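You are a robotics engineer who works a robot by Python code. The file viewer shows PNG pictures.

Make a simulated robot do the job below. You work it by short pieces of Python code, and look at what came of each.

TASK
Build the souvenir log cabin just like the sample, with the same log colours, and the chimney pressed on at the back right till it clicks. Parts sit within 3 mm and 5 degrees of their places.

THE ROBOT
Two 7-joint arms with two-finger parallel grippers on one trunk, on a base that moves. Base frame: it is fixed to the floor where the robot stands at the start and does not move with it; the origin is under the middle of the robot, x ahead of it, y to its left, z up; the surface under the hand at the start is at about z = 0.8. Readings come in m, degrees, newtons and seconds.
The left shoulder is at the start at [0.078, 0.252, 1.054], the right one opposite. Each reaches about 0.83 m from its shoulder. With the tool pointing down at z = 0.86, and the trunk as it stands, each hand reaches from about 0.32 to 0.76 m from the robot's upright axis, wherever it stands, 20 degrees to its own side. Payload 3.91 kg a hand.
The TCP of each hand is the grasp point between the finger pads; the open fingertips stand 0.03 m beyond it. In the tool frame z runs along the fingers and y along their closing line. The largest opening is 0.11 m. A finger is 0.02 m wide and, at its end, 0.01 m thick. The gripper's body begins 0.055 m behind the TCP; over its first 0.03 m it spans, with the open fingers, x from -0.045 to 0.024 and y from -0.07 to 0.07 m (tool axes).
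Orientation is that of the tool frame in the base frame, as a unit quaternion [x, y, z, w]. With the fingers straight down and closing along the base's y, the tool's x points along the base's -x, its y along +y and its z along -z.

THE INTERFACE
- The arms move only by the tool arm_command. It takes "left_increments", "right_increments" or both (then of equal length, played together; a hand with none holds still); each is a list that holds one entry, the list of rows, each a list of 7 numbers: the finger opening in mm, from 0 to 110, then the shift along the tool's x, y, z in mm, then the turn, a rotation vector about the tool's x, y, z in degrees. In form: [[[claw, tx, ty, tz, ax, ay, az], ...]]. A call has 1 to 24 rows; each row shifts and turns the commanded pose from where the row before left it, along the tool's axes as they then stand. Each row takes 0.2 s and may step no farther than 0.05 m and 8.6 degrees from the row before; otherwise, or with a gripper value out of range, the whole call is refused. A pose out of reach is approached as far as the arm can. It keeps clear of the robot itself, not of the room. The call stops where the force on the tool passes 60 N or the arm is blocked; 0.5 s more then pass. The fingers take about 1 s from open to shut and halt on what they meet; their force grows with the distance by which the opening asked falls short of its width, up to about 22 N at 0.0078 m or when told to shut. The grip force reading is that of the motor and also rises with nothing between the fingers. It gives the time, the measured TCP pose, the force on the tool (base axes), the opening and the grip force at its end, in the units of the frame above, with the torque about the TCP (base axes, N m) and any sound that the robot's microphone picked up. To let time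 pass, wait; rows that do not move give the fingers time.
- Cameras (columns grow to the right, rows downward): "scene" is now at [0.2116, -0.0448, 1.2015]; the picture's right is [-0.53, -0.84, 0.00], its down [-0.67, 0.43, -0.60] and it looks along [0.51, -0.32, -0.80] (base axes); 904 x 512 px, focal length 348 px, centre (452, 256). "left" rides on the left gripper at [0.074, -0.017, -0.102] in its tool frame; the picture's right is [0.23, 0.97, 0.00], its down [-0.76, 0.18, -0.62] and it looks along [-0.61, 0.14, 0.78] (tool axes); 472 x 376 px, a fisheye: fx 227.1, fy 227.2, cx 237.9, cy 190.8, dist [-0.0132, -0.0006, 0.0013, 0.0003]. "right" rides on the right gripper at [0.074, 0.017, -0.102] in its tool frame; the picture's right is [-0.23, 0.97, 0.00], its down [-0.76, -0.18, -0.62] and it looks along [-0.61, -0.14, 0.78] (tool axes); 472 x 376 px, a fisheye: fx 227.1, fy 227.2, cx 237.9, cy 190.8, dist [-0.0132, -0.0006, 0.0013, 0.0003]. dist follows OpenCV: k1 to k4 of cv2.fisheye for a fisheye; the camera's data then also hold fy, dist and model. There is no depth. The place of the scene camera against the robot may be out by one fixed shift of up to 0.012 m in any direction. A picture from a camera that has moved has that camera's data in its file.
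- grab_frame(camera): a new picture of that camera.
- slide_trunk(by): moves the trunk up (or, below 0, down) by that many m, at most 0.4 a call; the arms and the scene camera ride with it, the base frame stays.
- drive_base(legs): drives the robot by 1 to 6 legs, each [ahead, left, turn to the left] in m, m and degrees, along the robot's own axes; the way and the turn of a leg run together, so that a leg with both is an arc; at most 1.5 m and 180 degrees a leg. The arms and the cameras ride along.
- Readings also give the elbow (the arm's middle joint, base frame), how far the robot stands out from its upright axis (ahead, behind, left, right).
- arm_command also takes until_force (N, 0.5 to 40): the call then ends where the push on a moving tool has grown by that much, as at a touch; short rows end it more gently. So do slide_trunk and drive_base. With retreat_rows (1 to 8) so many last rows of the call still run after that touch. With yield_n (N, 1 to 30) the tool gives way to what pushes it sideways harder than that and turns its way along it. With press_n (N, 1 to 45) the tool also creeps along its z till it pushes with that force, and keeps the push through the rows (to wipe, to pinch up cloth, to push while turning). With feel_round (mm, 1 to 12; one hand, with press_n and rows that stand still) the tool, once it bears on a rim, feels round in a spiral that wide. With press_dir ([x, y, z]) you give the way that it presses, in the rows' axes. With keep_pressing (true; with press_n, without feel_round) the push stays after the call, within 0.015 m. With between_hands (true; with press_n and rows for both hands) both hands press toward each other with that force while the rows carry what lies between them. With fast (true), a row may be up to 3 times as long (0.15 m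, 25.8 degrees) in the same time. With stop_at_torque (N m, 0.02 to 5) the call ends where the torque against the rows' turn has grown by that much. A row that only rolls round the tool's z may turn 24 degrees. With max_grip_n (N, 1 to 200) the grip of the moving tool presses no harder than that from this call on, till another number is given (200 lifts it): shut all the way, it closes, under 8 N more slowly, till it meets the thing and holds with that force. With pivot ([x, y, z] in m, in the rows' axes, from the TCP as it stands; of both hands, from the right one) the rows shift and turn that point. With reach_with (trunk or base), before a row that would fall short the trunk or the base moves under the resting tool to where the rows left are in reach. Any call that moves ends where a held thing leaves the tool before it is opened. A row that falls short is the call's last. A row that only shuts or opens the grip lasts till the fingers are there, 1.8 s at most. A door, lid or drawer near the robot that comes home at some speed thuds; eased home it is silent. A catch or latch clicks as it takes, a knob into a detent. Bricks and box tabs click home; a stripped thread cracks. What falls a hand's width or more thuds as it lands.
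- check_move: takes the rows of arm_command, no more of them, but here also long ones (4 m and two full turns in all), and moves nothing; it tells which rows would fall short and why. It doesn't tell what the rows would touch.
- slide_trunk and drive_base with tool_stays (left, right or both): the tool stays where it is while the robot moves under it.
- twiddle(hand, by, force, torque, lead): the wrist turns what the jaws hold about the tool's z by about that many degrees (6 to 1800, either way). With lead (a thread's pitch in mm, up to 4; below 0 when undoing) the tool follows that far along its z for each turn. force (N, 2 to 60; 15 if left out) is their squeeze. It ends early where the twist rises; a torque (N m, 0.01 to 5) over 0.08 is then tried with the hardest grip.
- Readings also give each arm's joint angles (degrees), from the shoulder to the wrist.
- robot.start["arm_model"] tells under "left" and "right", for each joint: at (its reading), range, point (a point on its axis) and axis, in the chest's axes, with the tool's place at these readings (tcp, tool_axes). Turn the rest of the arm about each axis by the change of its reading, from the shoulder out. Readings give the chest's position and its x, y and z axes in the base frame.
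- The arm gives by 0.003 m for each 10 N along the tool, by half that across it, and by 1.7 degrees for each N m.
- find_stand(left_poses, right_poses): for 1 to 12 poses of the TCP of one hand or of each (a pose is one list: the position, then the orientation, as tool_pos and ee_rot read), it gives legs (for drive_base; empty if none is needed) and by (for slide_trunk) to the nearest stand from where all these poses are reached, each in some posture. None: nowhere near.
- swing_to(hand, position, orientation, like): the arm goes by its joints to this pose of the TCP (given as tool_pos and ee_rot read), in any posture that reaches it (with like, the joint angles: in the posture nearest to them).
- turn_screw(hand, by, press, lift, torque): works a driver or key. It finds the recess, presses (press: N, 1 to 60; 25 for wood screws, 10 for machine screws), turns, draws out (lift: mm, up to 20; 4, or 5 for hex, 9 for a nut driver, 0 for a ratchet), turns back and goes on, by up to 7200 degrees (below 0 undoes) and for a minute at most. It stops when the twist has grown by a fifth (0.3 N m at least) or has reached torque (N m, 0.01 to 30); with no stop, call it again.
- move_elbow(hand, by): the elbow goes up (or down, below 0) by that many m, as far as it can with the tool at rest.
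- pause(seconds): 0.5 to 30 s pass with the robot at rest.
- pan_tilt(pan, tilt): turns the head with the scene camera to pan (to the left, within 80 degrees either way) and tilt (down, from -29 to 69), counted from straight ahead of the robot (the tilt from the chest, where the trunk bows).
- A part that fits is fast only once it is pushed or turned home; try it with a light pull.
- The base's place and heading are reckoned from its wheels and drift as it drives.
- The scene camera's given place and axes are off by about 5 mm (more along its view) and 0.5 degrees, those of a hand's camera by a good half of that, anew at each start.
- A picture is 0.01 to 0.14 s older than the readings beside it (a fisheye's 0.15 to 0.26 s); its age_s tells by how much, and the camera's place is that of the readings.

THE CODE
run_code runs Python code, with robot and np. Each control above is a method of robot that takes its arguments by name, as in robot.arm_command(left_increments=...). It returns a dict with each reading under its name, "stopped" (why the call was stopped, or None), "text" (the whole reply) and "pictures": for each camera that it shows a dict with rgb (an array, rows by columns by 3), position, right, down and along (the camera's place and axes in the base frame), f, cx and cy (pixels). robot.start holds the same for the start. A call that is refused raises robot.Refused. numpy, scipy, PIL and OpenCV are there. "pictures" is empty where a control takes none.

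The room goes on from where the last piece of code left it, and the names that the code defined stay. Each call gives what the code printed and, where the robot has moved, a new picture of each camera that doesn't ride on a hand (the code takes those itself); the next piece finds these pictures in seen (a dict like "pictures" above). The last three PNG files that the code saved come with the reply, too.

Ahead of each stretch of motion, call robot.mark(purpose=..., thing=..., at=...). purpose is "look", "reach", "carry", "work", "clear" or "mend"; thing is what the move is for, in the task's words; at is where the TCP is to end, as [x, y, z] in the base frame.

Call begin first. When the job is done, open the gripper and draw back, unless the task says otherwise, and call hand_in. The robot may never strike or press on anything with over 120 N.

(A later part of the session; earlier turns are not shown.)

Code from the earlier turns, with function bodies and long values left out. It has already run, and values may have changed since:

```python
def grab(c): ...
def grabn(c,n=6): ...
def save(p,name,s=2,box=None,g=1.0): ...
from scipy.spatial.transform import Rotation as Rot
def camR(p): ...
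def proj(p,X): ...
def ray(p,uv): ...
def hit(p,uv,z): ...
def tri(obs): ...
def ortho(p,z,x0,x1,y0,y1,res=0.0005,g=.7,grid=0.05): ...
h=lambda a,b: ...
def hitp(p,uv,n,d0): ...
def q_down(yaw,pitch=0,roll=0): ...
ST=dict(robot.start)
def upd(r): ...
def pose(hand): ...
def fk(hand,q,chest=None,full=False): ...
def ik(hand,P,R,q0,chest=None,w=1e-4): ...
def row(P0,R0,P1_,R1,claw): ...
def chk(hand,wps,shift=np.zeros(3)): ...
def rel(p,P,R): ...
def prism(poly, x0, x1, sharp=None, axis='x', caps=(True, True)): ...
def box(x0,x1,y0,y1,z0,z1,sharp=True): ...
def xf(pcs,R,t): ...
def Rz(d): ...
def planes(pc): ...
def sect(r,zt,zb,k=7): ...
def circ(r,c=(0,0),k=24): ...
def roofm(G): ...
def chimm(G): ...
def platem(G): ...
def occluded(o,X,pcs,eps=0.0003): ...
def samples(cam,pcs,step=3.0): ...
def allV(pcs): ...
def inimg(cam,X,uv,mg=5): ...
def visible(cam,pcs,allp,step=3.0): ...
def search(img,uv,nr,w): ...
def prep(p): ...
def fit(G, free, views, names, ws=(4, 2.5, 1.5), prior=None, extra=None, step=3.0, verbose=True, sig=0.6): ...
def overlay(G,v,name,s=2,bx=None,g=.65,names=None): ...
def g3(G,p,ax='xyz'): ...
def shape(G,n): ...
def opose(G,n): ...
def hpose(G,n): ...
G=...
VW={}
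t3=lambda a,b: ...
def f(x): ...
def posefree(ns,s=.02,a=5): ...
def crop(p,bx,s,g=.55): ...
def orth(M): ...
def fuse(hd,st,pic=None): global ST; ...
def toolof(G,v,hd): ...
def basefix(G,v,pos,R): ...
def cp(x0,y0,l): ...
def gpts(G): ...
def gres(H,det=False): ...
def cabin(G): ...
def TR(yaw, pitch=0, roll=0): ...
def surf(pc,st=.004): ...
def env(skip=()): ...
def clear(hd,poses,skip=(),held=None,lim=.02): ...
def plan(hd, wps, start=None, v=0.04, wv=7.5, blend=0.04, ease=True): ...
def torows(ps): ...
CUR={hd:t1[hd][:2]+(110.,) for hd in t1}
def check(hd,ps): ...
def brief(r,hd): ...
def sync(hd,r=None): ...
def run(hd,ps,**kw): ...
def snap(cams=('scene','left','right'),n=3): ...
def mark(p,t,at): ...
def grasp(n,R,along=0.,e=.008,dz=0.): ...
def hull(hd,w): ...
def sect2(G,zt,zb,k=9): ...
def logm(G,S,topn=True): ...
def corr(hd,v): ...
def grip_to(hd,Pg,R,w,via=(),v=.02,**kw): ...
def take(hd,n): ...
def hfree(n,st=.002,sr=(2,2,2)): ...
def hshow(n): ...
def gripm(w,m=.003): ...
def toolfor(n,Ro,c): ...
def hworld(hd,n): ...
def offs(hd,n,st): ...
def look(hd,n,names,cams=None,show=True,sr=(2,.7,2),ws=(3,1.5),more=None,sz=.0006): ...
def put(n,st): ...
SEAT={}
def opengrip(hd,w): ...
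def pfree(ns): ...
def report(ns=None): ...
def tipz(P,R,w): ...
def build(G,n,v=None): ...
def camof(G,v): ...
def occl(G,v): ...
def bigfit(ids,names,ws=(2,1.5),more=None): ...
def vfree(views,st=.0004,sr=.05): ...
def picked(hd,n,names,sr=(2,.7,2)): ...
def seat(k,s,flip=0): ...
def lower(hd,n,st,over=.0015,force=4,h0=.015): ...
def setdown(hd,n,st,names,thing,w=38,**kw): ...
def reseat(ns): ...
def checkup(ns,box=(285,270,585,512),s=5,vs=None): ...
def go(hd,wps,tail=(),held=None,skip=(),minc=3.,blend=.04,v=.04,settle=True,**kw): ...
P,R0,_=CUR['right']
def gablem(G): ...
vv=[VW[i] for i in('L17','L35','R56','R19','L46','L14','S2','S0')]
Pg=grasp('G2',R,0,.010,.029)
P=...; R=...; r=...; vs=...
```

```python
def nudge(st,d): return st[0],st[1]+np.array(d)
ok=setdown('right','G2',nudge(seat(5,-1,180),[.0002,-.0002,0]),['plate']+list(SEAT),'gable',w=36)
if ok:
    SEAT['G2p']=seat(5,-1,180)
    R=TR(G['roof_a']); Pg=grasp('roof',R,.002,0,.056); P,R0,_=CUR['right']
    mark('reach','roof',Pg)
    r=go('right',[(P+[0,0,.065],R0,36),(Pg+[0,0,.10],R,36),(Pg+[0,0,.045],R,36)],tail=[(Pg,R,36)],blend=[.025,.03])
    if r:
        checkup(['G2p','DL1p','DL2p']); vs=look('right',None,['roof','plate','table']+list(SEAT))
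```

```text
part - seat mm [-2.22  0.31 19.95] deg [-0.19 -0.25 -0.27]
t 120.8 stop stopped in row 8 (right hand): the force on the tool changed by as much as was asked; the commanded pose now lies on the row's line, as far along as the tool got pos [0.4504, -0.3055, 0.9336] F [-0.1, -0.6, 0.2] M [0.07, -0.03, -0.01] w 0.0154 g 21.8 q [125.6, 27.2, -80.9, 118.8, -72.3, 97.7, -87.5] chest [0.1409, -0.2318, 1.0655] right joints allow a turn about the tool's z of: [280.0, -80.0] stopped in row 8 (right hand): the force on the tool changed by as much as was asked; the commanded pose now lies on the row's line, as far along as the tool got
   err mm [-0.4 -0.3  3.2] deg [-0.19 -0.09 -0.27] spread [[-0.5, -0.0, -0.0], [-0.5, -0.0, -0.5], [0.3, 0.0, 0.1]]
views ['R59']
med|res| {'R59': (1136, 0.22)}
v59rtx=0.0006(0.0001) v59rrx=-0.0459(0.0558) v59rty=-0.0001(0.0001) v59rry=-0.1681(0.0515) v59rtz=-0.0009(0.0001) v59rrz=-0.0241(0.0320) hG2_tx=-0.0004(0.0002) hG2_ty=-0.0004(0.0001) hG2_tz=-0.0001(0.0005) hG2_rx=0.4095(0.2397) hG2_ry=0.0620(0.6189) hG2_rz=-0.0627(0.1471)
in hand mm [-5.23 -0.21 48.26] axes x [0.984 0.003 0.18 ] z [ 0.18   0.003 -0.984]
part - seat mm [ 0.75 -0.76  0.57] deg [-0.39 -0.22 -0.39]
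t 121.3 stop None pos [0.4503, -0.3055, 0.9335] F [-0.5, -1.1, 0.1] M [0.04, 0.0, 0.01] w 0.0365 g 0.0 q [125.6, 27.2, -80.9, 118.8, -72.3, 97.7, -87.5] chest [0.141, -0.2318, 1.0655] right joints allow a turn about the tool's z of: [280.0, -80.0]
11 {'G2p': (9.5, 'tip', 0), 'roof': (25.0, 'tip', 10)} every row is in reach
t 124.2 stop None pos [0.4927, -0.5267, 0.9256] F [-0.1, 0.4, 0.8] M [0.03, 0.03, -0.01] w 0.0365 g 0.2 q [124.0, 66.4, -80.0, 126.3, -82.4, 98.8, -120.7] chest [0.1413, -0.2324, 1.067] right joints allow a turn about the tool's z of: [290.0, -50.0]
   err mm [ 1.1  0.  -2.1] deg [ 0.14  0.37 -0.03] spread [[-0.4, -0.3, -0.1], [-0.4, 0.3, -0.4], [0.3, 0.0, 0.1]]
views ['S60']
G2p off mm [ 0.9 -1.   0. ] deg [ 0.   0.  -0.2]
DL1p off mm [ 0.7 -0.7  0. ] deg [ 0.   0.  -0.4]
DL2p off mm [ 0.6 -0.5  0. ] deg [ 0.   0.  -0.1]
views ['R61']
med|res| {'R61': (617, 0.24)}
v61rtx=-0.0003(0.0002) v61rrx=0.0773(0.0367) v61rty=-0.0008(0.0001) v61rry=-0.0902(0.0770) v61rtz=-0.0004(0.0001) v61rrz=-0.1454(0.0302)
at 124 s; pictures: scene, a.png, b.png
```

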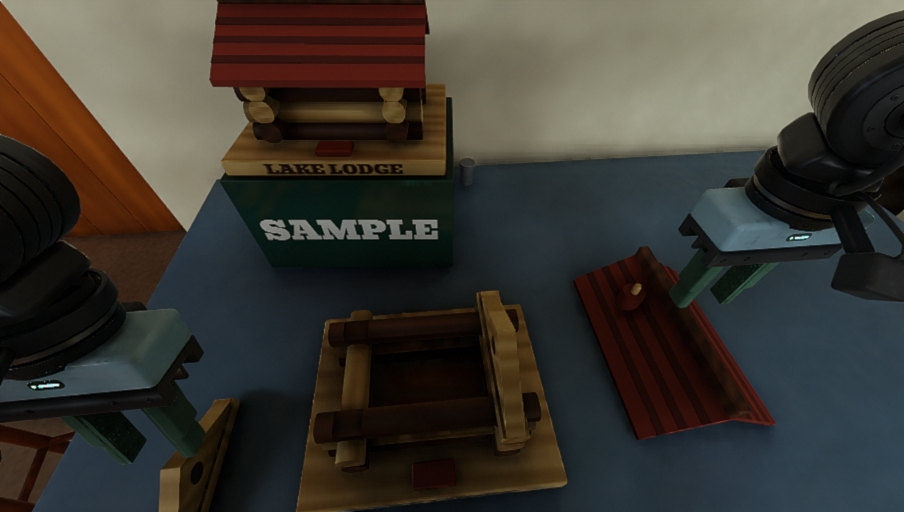

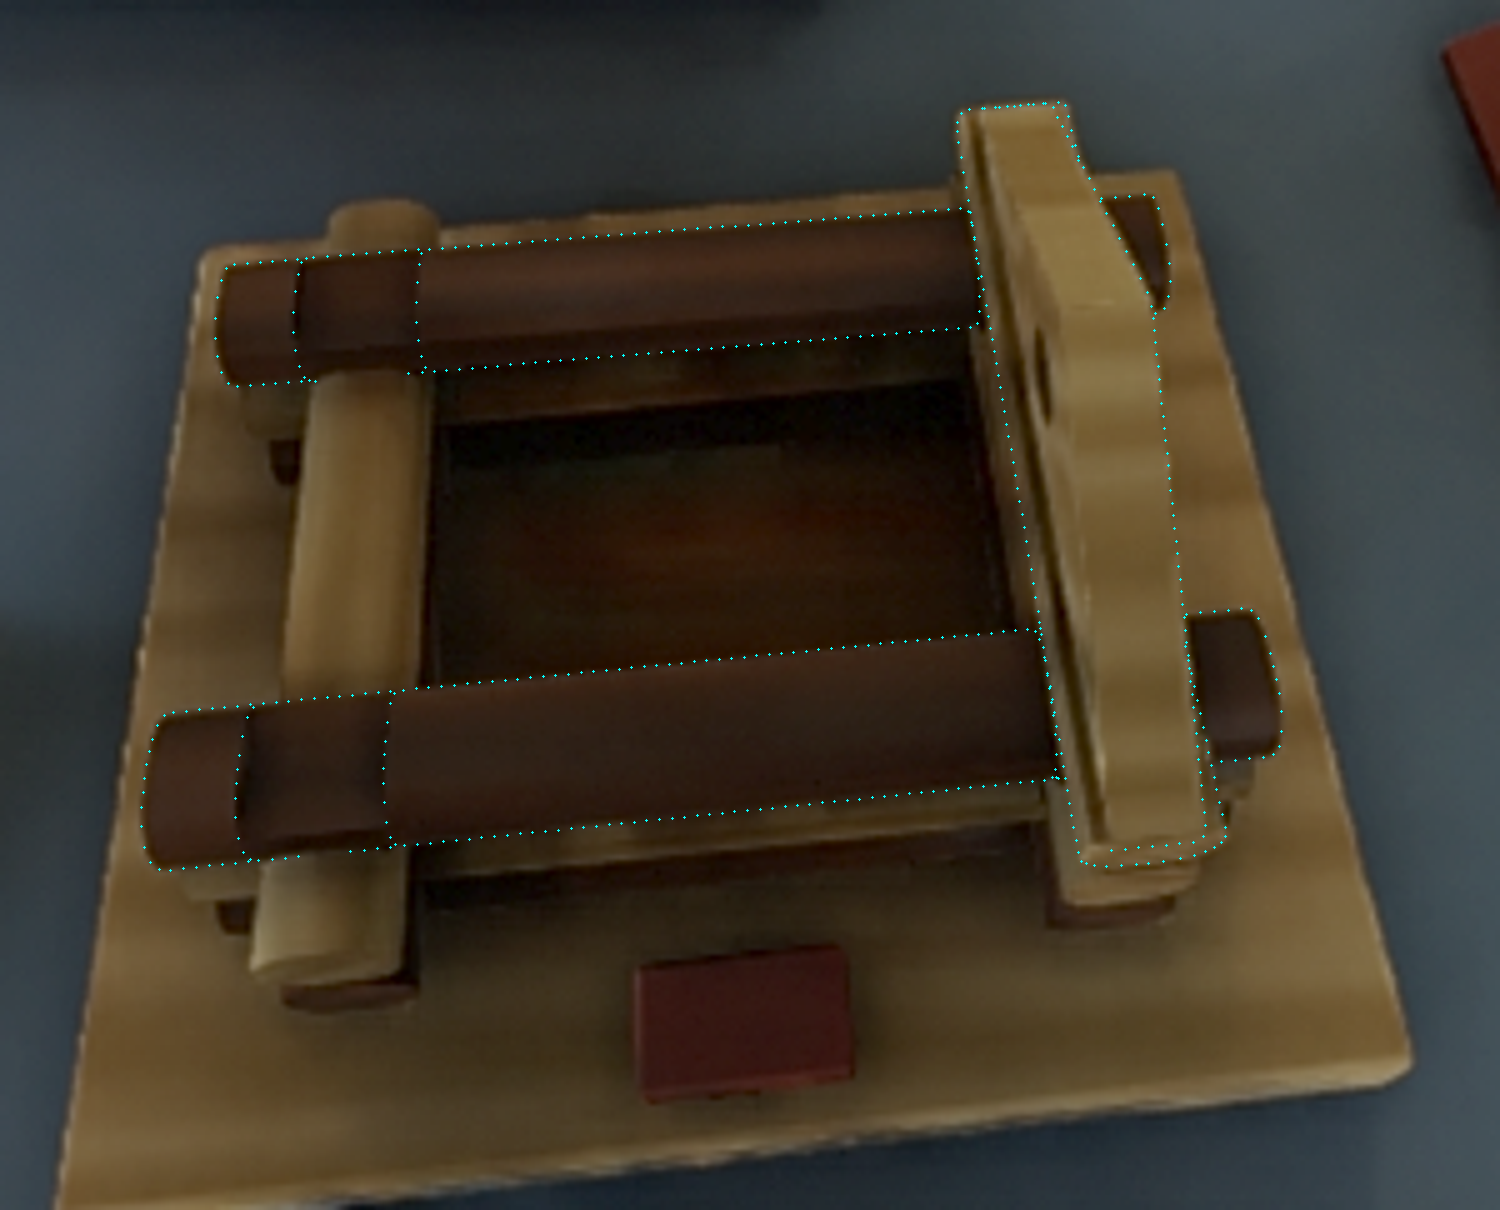

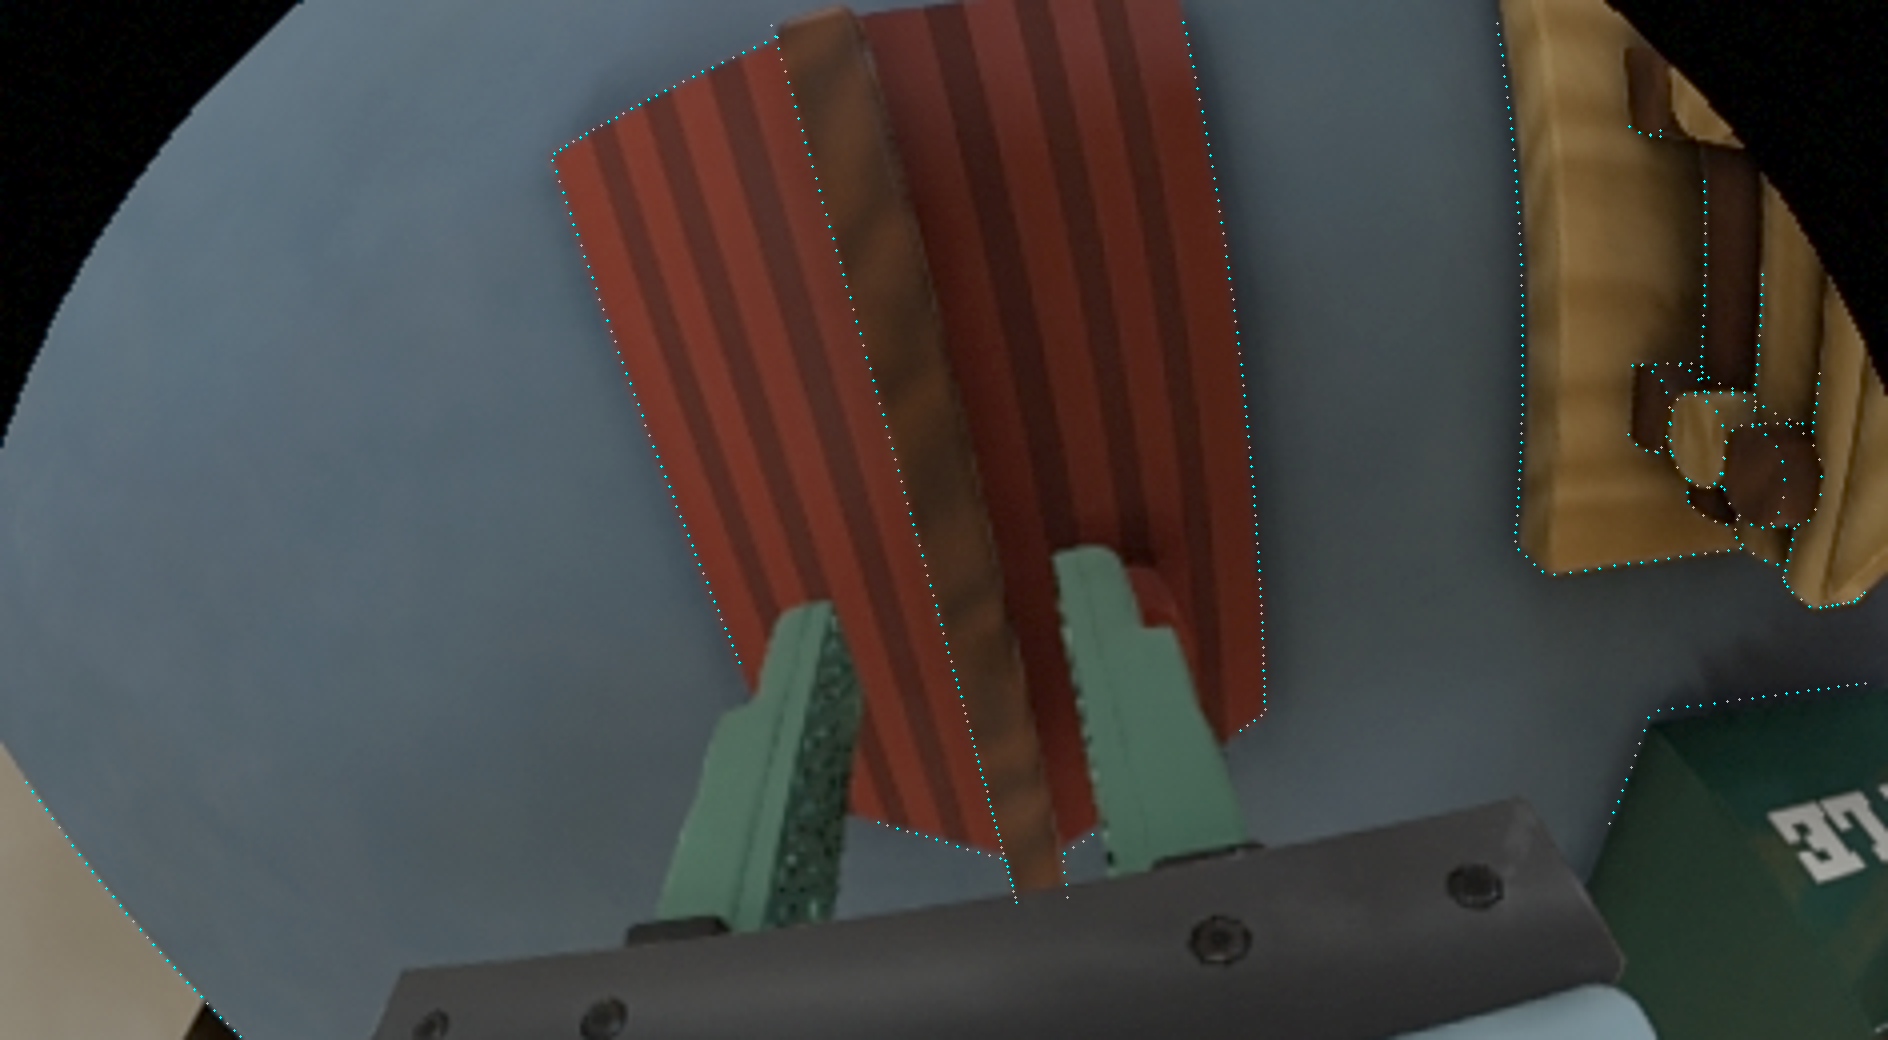

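```python
sync('left'); vs=look('left',None,['G1','plate','table']+list(SEAT),show=False)
R=TR(G['G1_a'],-16); Pg=grasp('G1',R,0,.010,.029)
mark('reach','gable',Pg)
r=grip_to('left',Pg,R,34); vs=picked('left','G1',['G1','plate','table']+list(SEAT),sr=(1,.7,1))
if .013<ST['left_gripper_width']<.025 and not r['stopped']:
    st=nudge(seat(5,1),[.0004,-.0001,0]); Pt,Rt=toolfor('G1',*st); P,R,_=CUR['left']
    mark('carry','gable',Pt)
    r=go('left',[(P+[.005,0,.125],R,0),(Pt+[0,0,.05],Rt,0),(Pt+[0,0,.02],Rt,0)],tail=[(Pt,Rt,0)],held='hG1',blend=[.06,.025])
    if r:
        vs=look('left','G1',['plate']+list(SEAT),sr=(1,.7,1)); offs('left','G1',st)
```

```text
views ['L62']
med|res| {'L62': (849, 0.25)}
v62ltx=0.0009(0.0001) v62lrx=0.0526(0.0500) v62lty=0.0012(0.0001) v62lry=0.0345(0.0696) v62ltz=0.0002(0.0001) v62lrz=0.0918(0.0325)
t 126.2 stop None pos [0.3833, -0.015, 0.8576] F [-0.1, -0.5, 0.0] M [-0.01, -0.02, -0.01] w 0.0153 g 21.9 q [121.3, 57.6, -92.3, 139.0, 102.7, -90.4, 82.3] chest [0.1414, -0.2324, 1.067] left joints allow a turn about the tool's z of: [250.0, -90.0]
   err mm [-1.2 -0.3  0.5] deg [ 0.01 -0.14 -0.22] spread [[1.1, -0.2, -0.8], [-0.3, -0.1, -0.2], [-0.4, 0.1, 0.4]]
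views ['L63']
med|res| {'L63': (155, 0.14)}
hG1_tx=0.0001(0.0001) hG1_ty=0.0002(0.0001) hG1_tz=-0.0001(0.0005) hG1_rx=0.5828(0.2099) hG1_ry=-0.0925(0.5930) hG1_rz=0.1166(0.1265)
in hand mm [-8.08  0.15 48.44] axes x [-0.962  0.005 -0.274] z [ 0.274 -0.008 -0.962]
10 {'table': (16.1, 'held', 0), 'DL1p': (10.7, 'held', 9), 'DL2p': (10.8, 'held', 9), 'LS1p': (20.3, 'held', 9)} every row is in reach
t 128.9 stop None pos [0.4492, -0.165, 0.9535] F [0.4, -0.3, -0.2] M [0.01, 0.03, 0.02] w 0.0153 g 22.3 q [132.6, 26.7, -86.2, 114.3, 117.7, -93.3, 90.1] chest [0.1425, -0.2328, 1.0649] left joints allow a turn about the tool's z of: [270.0, -100.0]
   err mm [-0.2 -0.2  0.3] deg [-0.17  0.33 -0.11] spread [[1.2, -0.3, 0.0], [-0.2, 0.0, 0.2], [-0.5, 0.1, -0.1]]
views ['L64']
med|res| {'L64': (1000, 0.2)}
v64ltx=0.0012(0.0001) v64lrx=0.0873(0.0753) v64lty=0.0001(0.0002) v64lry=0.0705(0.0554) v64ltz=0.0002(0.0001) v64lrz=0.0100(0.0394) hG1_tx=-0.0001(0.0003) hG1_ty=-0.0001(0.0002) hG1_tz=-0.0004(0.0005) hG1_rx=-0.0693(0.3097) hG1_ry=0.2097(0.6418) hG1_rz=0.0325(0.1802)
in hand mm [-8.22 -0.17 48.12] axes x [-0.963  0.003 -0.269] z [ 0.269  0.003 -0.963]
part - seat mm [ 0.86 -0.46 20.81] deg [-0.75  0.69 -0.19]
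at 129 s; pictures: scene, b.png
```

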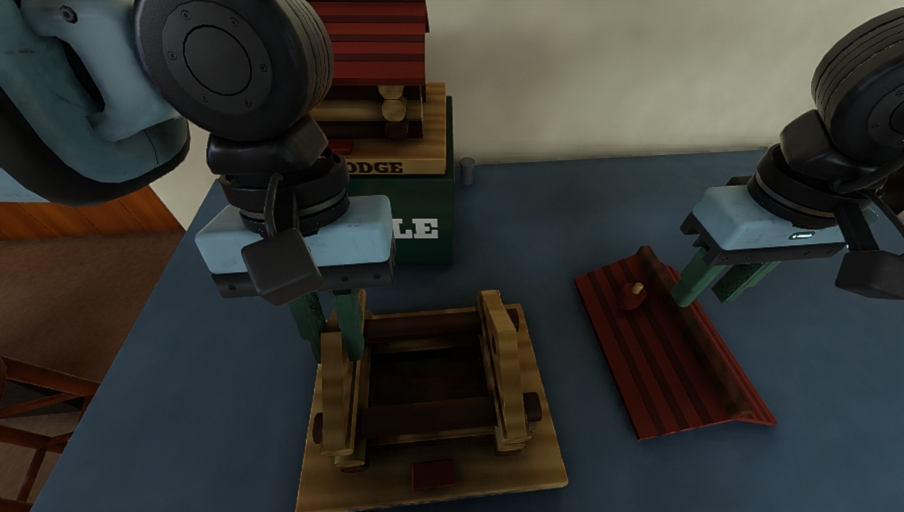

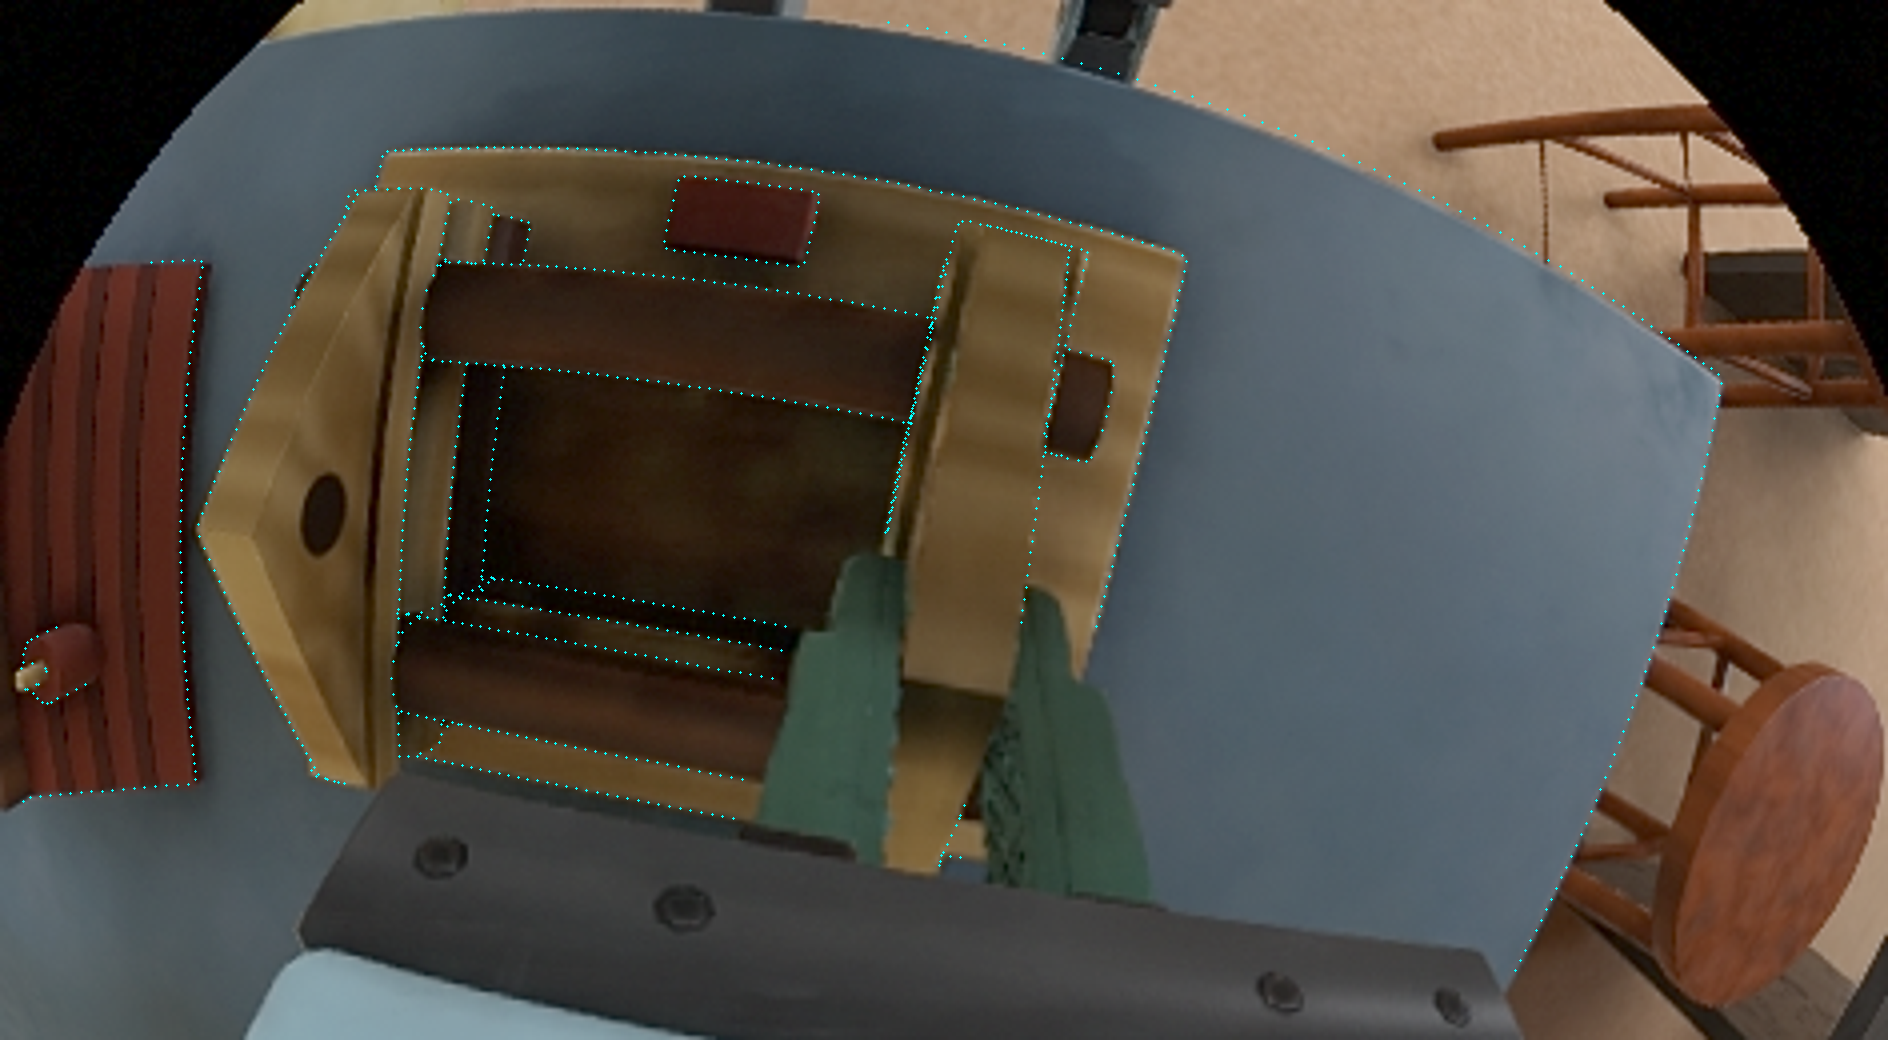

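```python
G['hG1_rx']=.25;G['hG1_ry']=0
ok=setdown('left','G1',nudge(seat(5,1),[.0003,0,0]),['plate']+list(SEAT),'gable',w=36)
if ok:
    SEAT['G1p']=seat(5,1)
    Pp=np.array([.52,.0,.985]); Rp=TR(1.4,0,32); P,R0,_=CUR['left']
    Rpl,cpl=opose(G,'plate'); tg=np.array([cpl+Rpl@q for q in([.034,-.045,.124],[.034,-.045,.19],[-.075,.105,.07],[.075,.105,.07],[0,.105,.14],[-.045,.1,0],[.045,.1,0])])
    v=dict(VW['L64'],stop='x',tools={'left':(Pp,Rp,.036)}); c=camof(G,v); uv=proj(c,tg); print(uv.round(0).tolist(),inimg(c,tg,uv),occluded(c['position'],tg,occl(G,v)))
    if inimg(c,tg,uv)[:2].all():
        mark('clear','gable',Pp)
        r=go('left',[(P+[0,0,.065],R0,36),(Pp,Rp,36)],blend=.025)
        if r:
            vs=snap(); checkup(list(SEAT),vs=vs); overlay(G,vs[1],'b.png',4,(0,0,472,260),names=list(SEAT))
```

```text
part - seat mm [ 0.96 -0.56 20.81] deg [-0.42  0.49 -0.19]
t 131.2 stop stopped in row 8 (left hand): the force on the tool changed by as much as was asked; the commanded pose now lies on the row's line, as far along as the tool got pos [0.4479, -0.1654, 0.9334] F [0.4, 0.1, 0.5] M [0.01, 0.07, 0.01] w 0.0153 g 21.8 q [130.9, 26.7, -87.7, 115.4, 115.0, -91.9, 91.0] chest [0.1425, -0.2328, 1.0649] left joints allow a turn about the tool's z of: [270.0, -100.0] stopped in row 8 (left hand): the force on the tool changed by as much as was asked; the commanded pose now lies on the row's line, as far along as the tool got
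   err mm [-0.6  0.2  2.2] deg [-0.03  0.01  0.31] spread [[1.1, -0.9, 0.1], [-0.7, -0.9, -0.0], [-0.3, 0.6, -0.0]]
views ['L65']
med|res| {'L65': (960, 0.18)}
v65ltx=0.0010(0.0001) v65lrx=0.0492(0.0700) v65lty=-0.0003(0.0001) v65lry=-0.0464(0.0571) v65ltz=0.0007(0.0001) v65lrz=-0.0600(0.0375) hG1_tx=0.0001(0.0002) hG1_ty=-0.0002(0.0002) hG1_tz=-0.0004(0.0005) hG1_rx=-0.0175(0.3347) hG1_ry=0.2381(0.6252) hG1_rz=-0.1905(0.1720)
in hand mm [-8.1  -0.28 48.12] axes x [-0.963 -0.001 -0.268] z [ 0.268  0.003 -0.963]
part - seat mm [ 0.34 -0.25  1.41] deg [-0.25  0.2   0.02]
t 131.8 stop None pos [0.4479, -0.1653, 0.9333] F [-0.7, 0.0, -0.2] M [-0.03, 0.02, 0.01] w 0.0363 g 0.0 q [130.9, 26.7, -87.7, 115.4, 115.0, -91.9, 91.0] chest [0.1425, -0.2328, 1.0649] left joints allow a turn about the tool's z of: [270.0, -100.0]
[[93.0, 48.0], [49.0, 56.0], [218.0, -33.0], [190.0, 91.0], [150.0, 22.0], [241.0, 4.0], [226.0, 65.0]] [ True  True False  True  True False  True] [False False False False False False False]
9 {'G1p': (9.4, 'tip', 0)} every row is in reach
t 134.3 stop None pos [0.5185, 0.0004, 0.9853] F [-1.3, 0.5, -1.0] M [0.03, -0.03, -0.01] w 0.0363 g 0.1 q [121.8, 67.3, -71.9, 118.7, 116.5, -79.0, 54.2] chest [0.1426, -0.2327, 1.0647] left joints allow a turn about the tool's z of: [230.0, -120.0]
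   err mm [-0.5  0.4 -0.3] deg [ 0.01 -0.42 -0.09] spread [[1.1, -0.6, -0.4], [-1.0, 0.0, 0.6], [-0.2, 0.3, 0.0]]
views ['S66', 'L66', 'R66']
DS1p off mm [0.4 0.  0. ] deg [ 0.   0.  -0.5]
DS2p off mm [ 0.1 -0.2  0. ] deg [ 0.   0.  -0.2]
LL2p off mm [ 0.3 -0.7  0. ] deg [ 0.   0.  -0.2]
LL1p off mm [-0.  -0.1  0. ] deg [ 0.   0.  -0.5]
LS2p off mm [-0.1 -0.1  0. ] deg [0.  0.  0.1]
LS1p off mm [ 0.8 -0.3  0. ] deg [0.  0.  0.1]
DL1p off mm [0.5 0.  0. ] deg [ 0.   0.  -0.1]
DL2p off mm [ 0.5 -0.5  0. ] deg [ 0.  0. -0.]
G2p off mm [ 1.  -0.7  0. ] deg [0.  0.  0.2]
G1p off mm [0.7 0.1 0. ] deg [0.  0.  0.4]
at 134 s; pictures: scene, a.png, b.png
```

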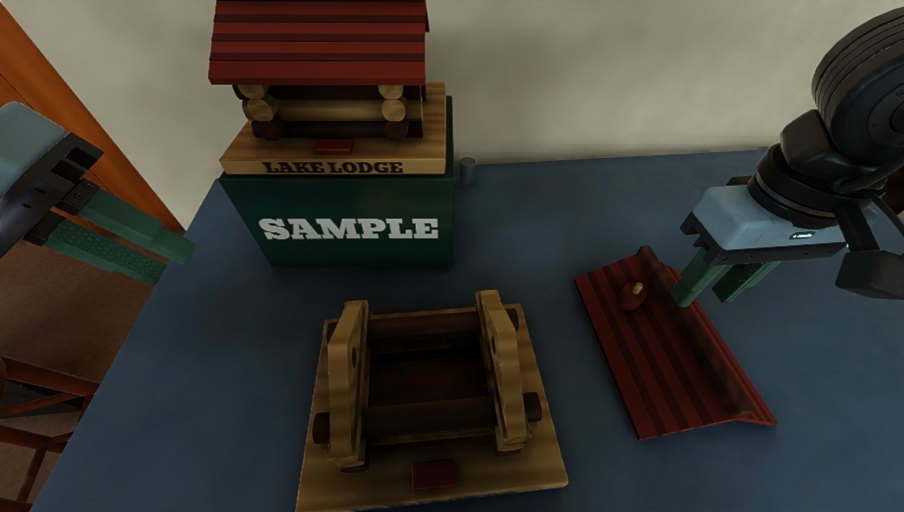

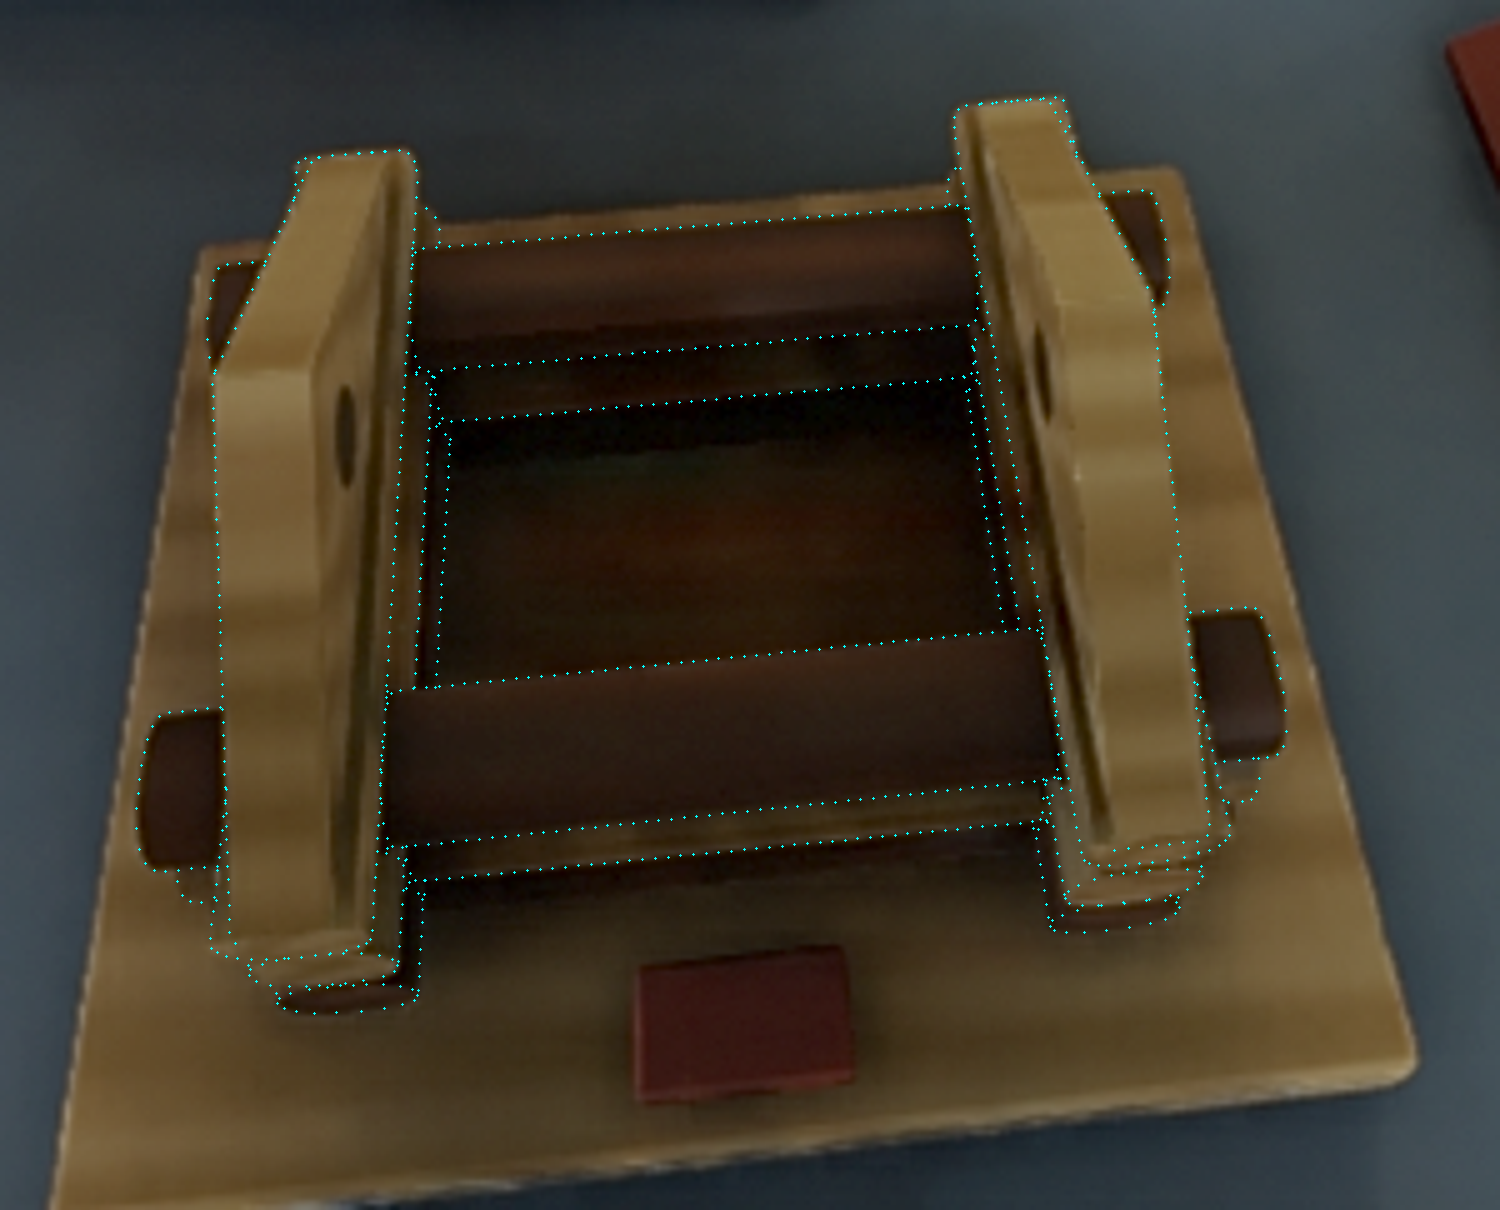

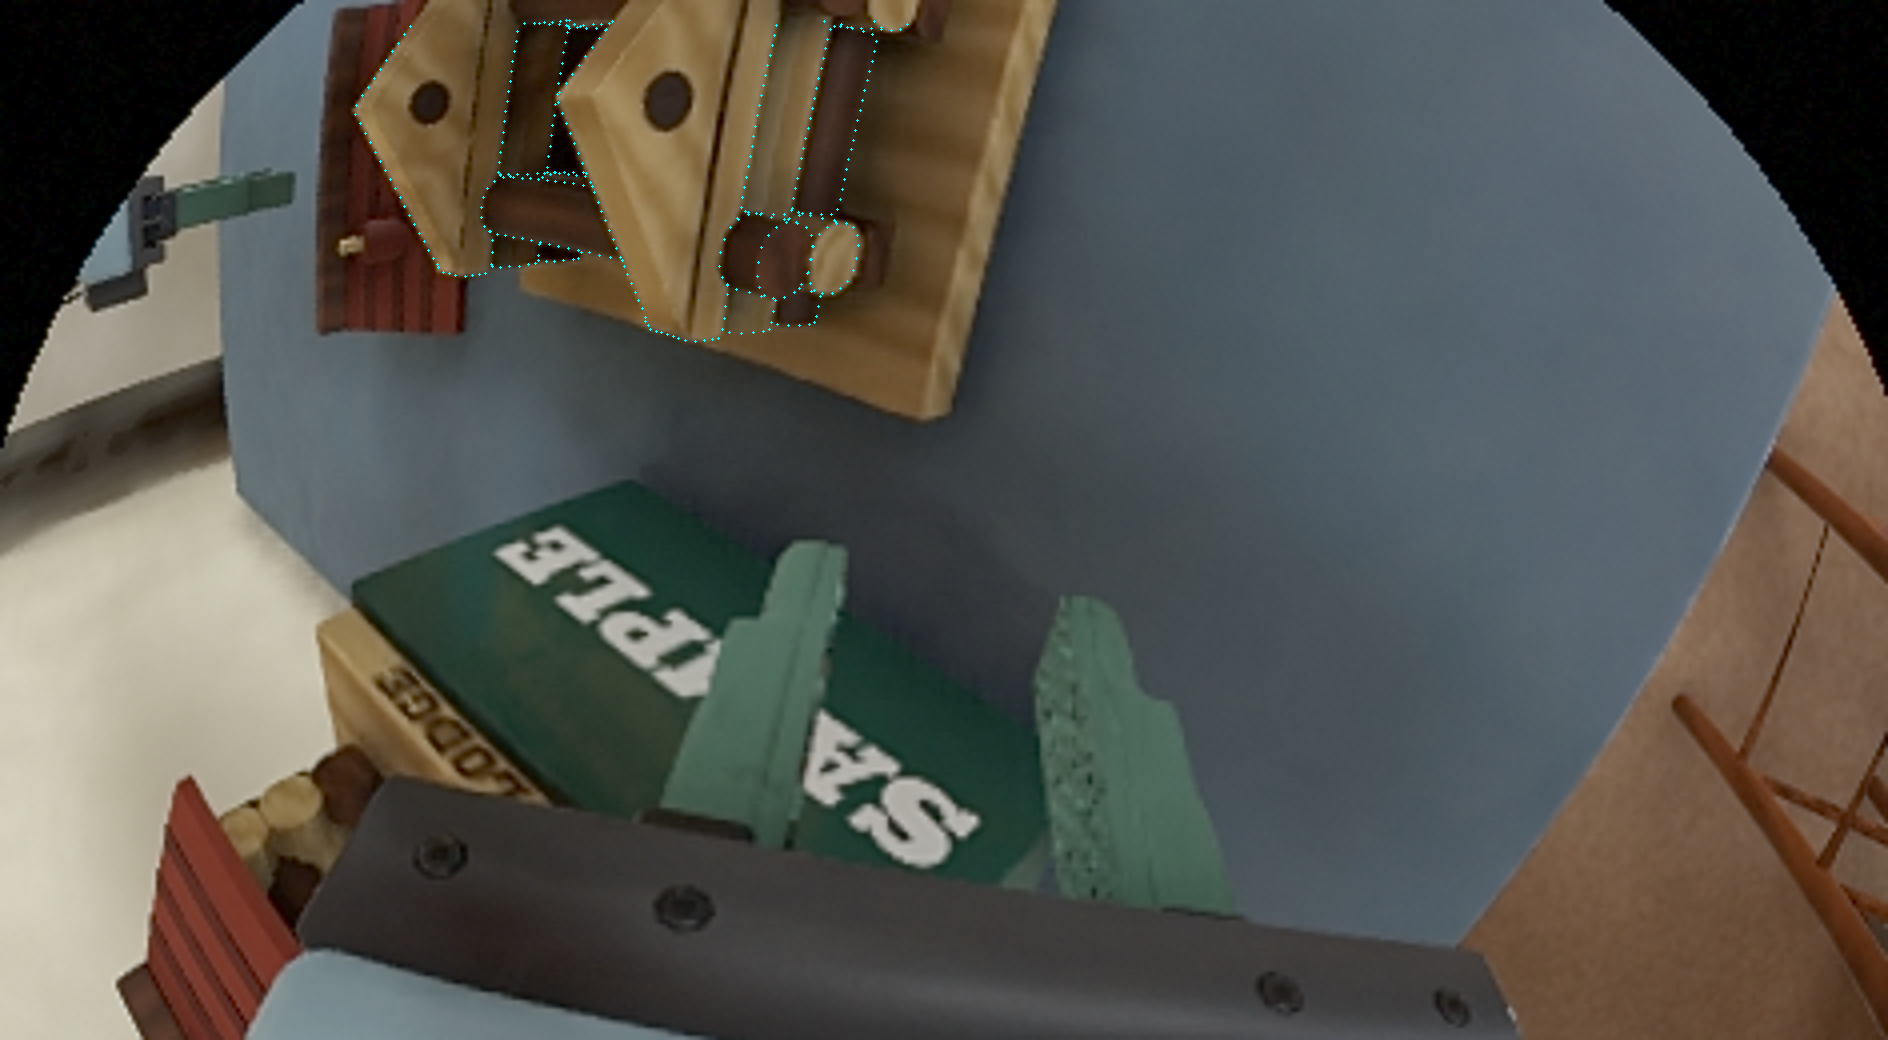

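```python
def roofm(G):
    w=G['RW'];s=G['RS'];tv=G['RTV'];L=G['RL']/2; w2=w+G['REO']
    pl=np.array([(0,w*s),(w,0),(w2,tv-G['REO']*s),(0,w*s+tv)])
    return [prism(pl,-L,L,[False,False,True,False],caps=(False,False)),prism(pl*[-1,1],-L,L,[False,False,True,False],caps=(False,False)),box(-L,L,-G['BW']/2,G['BW']/2,w*s,G['BH'],False),
      prism(circ(G['SR'],(G['PX'],G['PY'])),(w-G['PY'])*s,G['SH'],None,'z',(None,True)),prism(circ(G['PR'],(G['PX'],G['PY'])),G['SH'],G['PH'],None,'z',(True,False))]
G.update(RTV=.008,REO=.002,RW=.075,RS=.63)
vv=[VW[i] for i in('R61','R58','L37','L42','L64','R24','R22','S2','S0','S1','L2','R2','L66','R51')]
fr={k:.002 for k in 'RW RTV REO RL BW BH SR SH PR PH PX PY'.split()}; fr['RS']=.04
fit(G,vfree([VW['R24']],.003,.2),[VW['R24']],['roof','DL2','LL2','G2','samp2','table','chim'],ws=(4,2,1.5),step=2)
fit(G,{**fr,**posefree(['roof'],.001,.5)},vv,['roof'],ws=(3,2,1.5),step=2)
overlay(G,VW['R24'],'a.png',8,(0,0,160,140),names=['roof']);overlay(G,VW['R58'],'b.png',8,(40,95,190,250),names=['roof'])
def roofseat():
    Rp,c=opose(G,'plate'); return Rp@Rz(-90),np.r_[c[:2],seat(5,1)[1][2]+G['GH']-G['RW']*G['RS']]
print(roofseat()[1]-opose(G,'plate')[1],'valley z',G['RW']*G['RS']+G['RTV']-G['BW']/2*G['RS'])
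for pitch in(0,-12):
    R=TR(G['roof_a'],pitch); Pg=grasp('roof',R,.002,0,.056); Ro,c=opose(G,'roof'); Rs_,cs_=roofseat(); Q=Rs_@Ro.T; Pt=cs_+Q@(Pg-c); Rt=Rot.from_matrix(Q)*R
    ps=plan('right',[(Pg+[0,0,.155],Rot.from_euler('z',-20,degrees=True)*R,0),(Pt+[0,0,.065],Rt,0),(Pt,Rt,0)],start=(Pg,R,0),blend=[.06,.02])
    print(pitch,Pt,check('right',[CUR['right']]+ps))
```

```text
med|res| {'R24': (526, 0.21)}
v24rtx=-0.0013(0.0003) v24rrx=0.1214(0.0716) v24rty=-0.0005(0.0003) v24rry=0.1123(0.0920) v24rtz=0.0002(0.0002) v24rrz=0.1231(0.0362)
med|res| {'R61': (326, 0.15), 'R58': (281, 0.13), 'L37': (307, 0.13), 'L42': (222, 0.25), 'L64': (197, 0.32), 'R24': (173, 0.18), 'R22': (155, 0.17), 'S2': (433, 0.15), 'S0': (291, 0.14), 'S1': (335, 0.15), 'L2': (198, 0.18), 'R2': (241, 0.13), 'L66': (100, 0.19), 'R51': (244, 0.61)}
RW=0.0739(0.0001) RTV=0.0081(0.0001) REO=0.0036(0.0001) RL=0.2102(0.0001) BW=0.0133(0.0002) BH=0.0680(0.0001) SR=0.0131(0.0001) SH=0.0541(0.0002) PR=0.0041(0.0001) PH=0.0667(0.0003) PX=0.0451(0.0001) PY=0.0346(0.0001) RS=0.6455(0.0030) roof_x=0.4903(0.0000) roof_y=-0.5273(0.0001) roof_a=1.2703(0.0225)
[0.     0.     0.0705] valley z 0.05152414556243942
0 [ 0.4455 -0.237   0.9742] every row is in reach
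-12 [ 0.4457 -0.2434  0.9736] every row is in reach
at 134 s; pictures: scene, a.png, b.png
```

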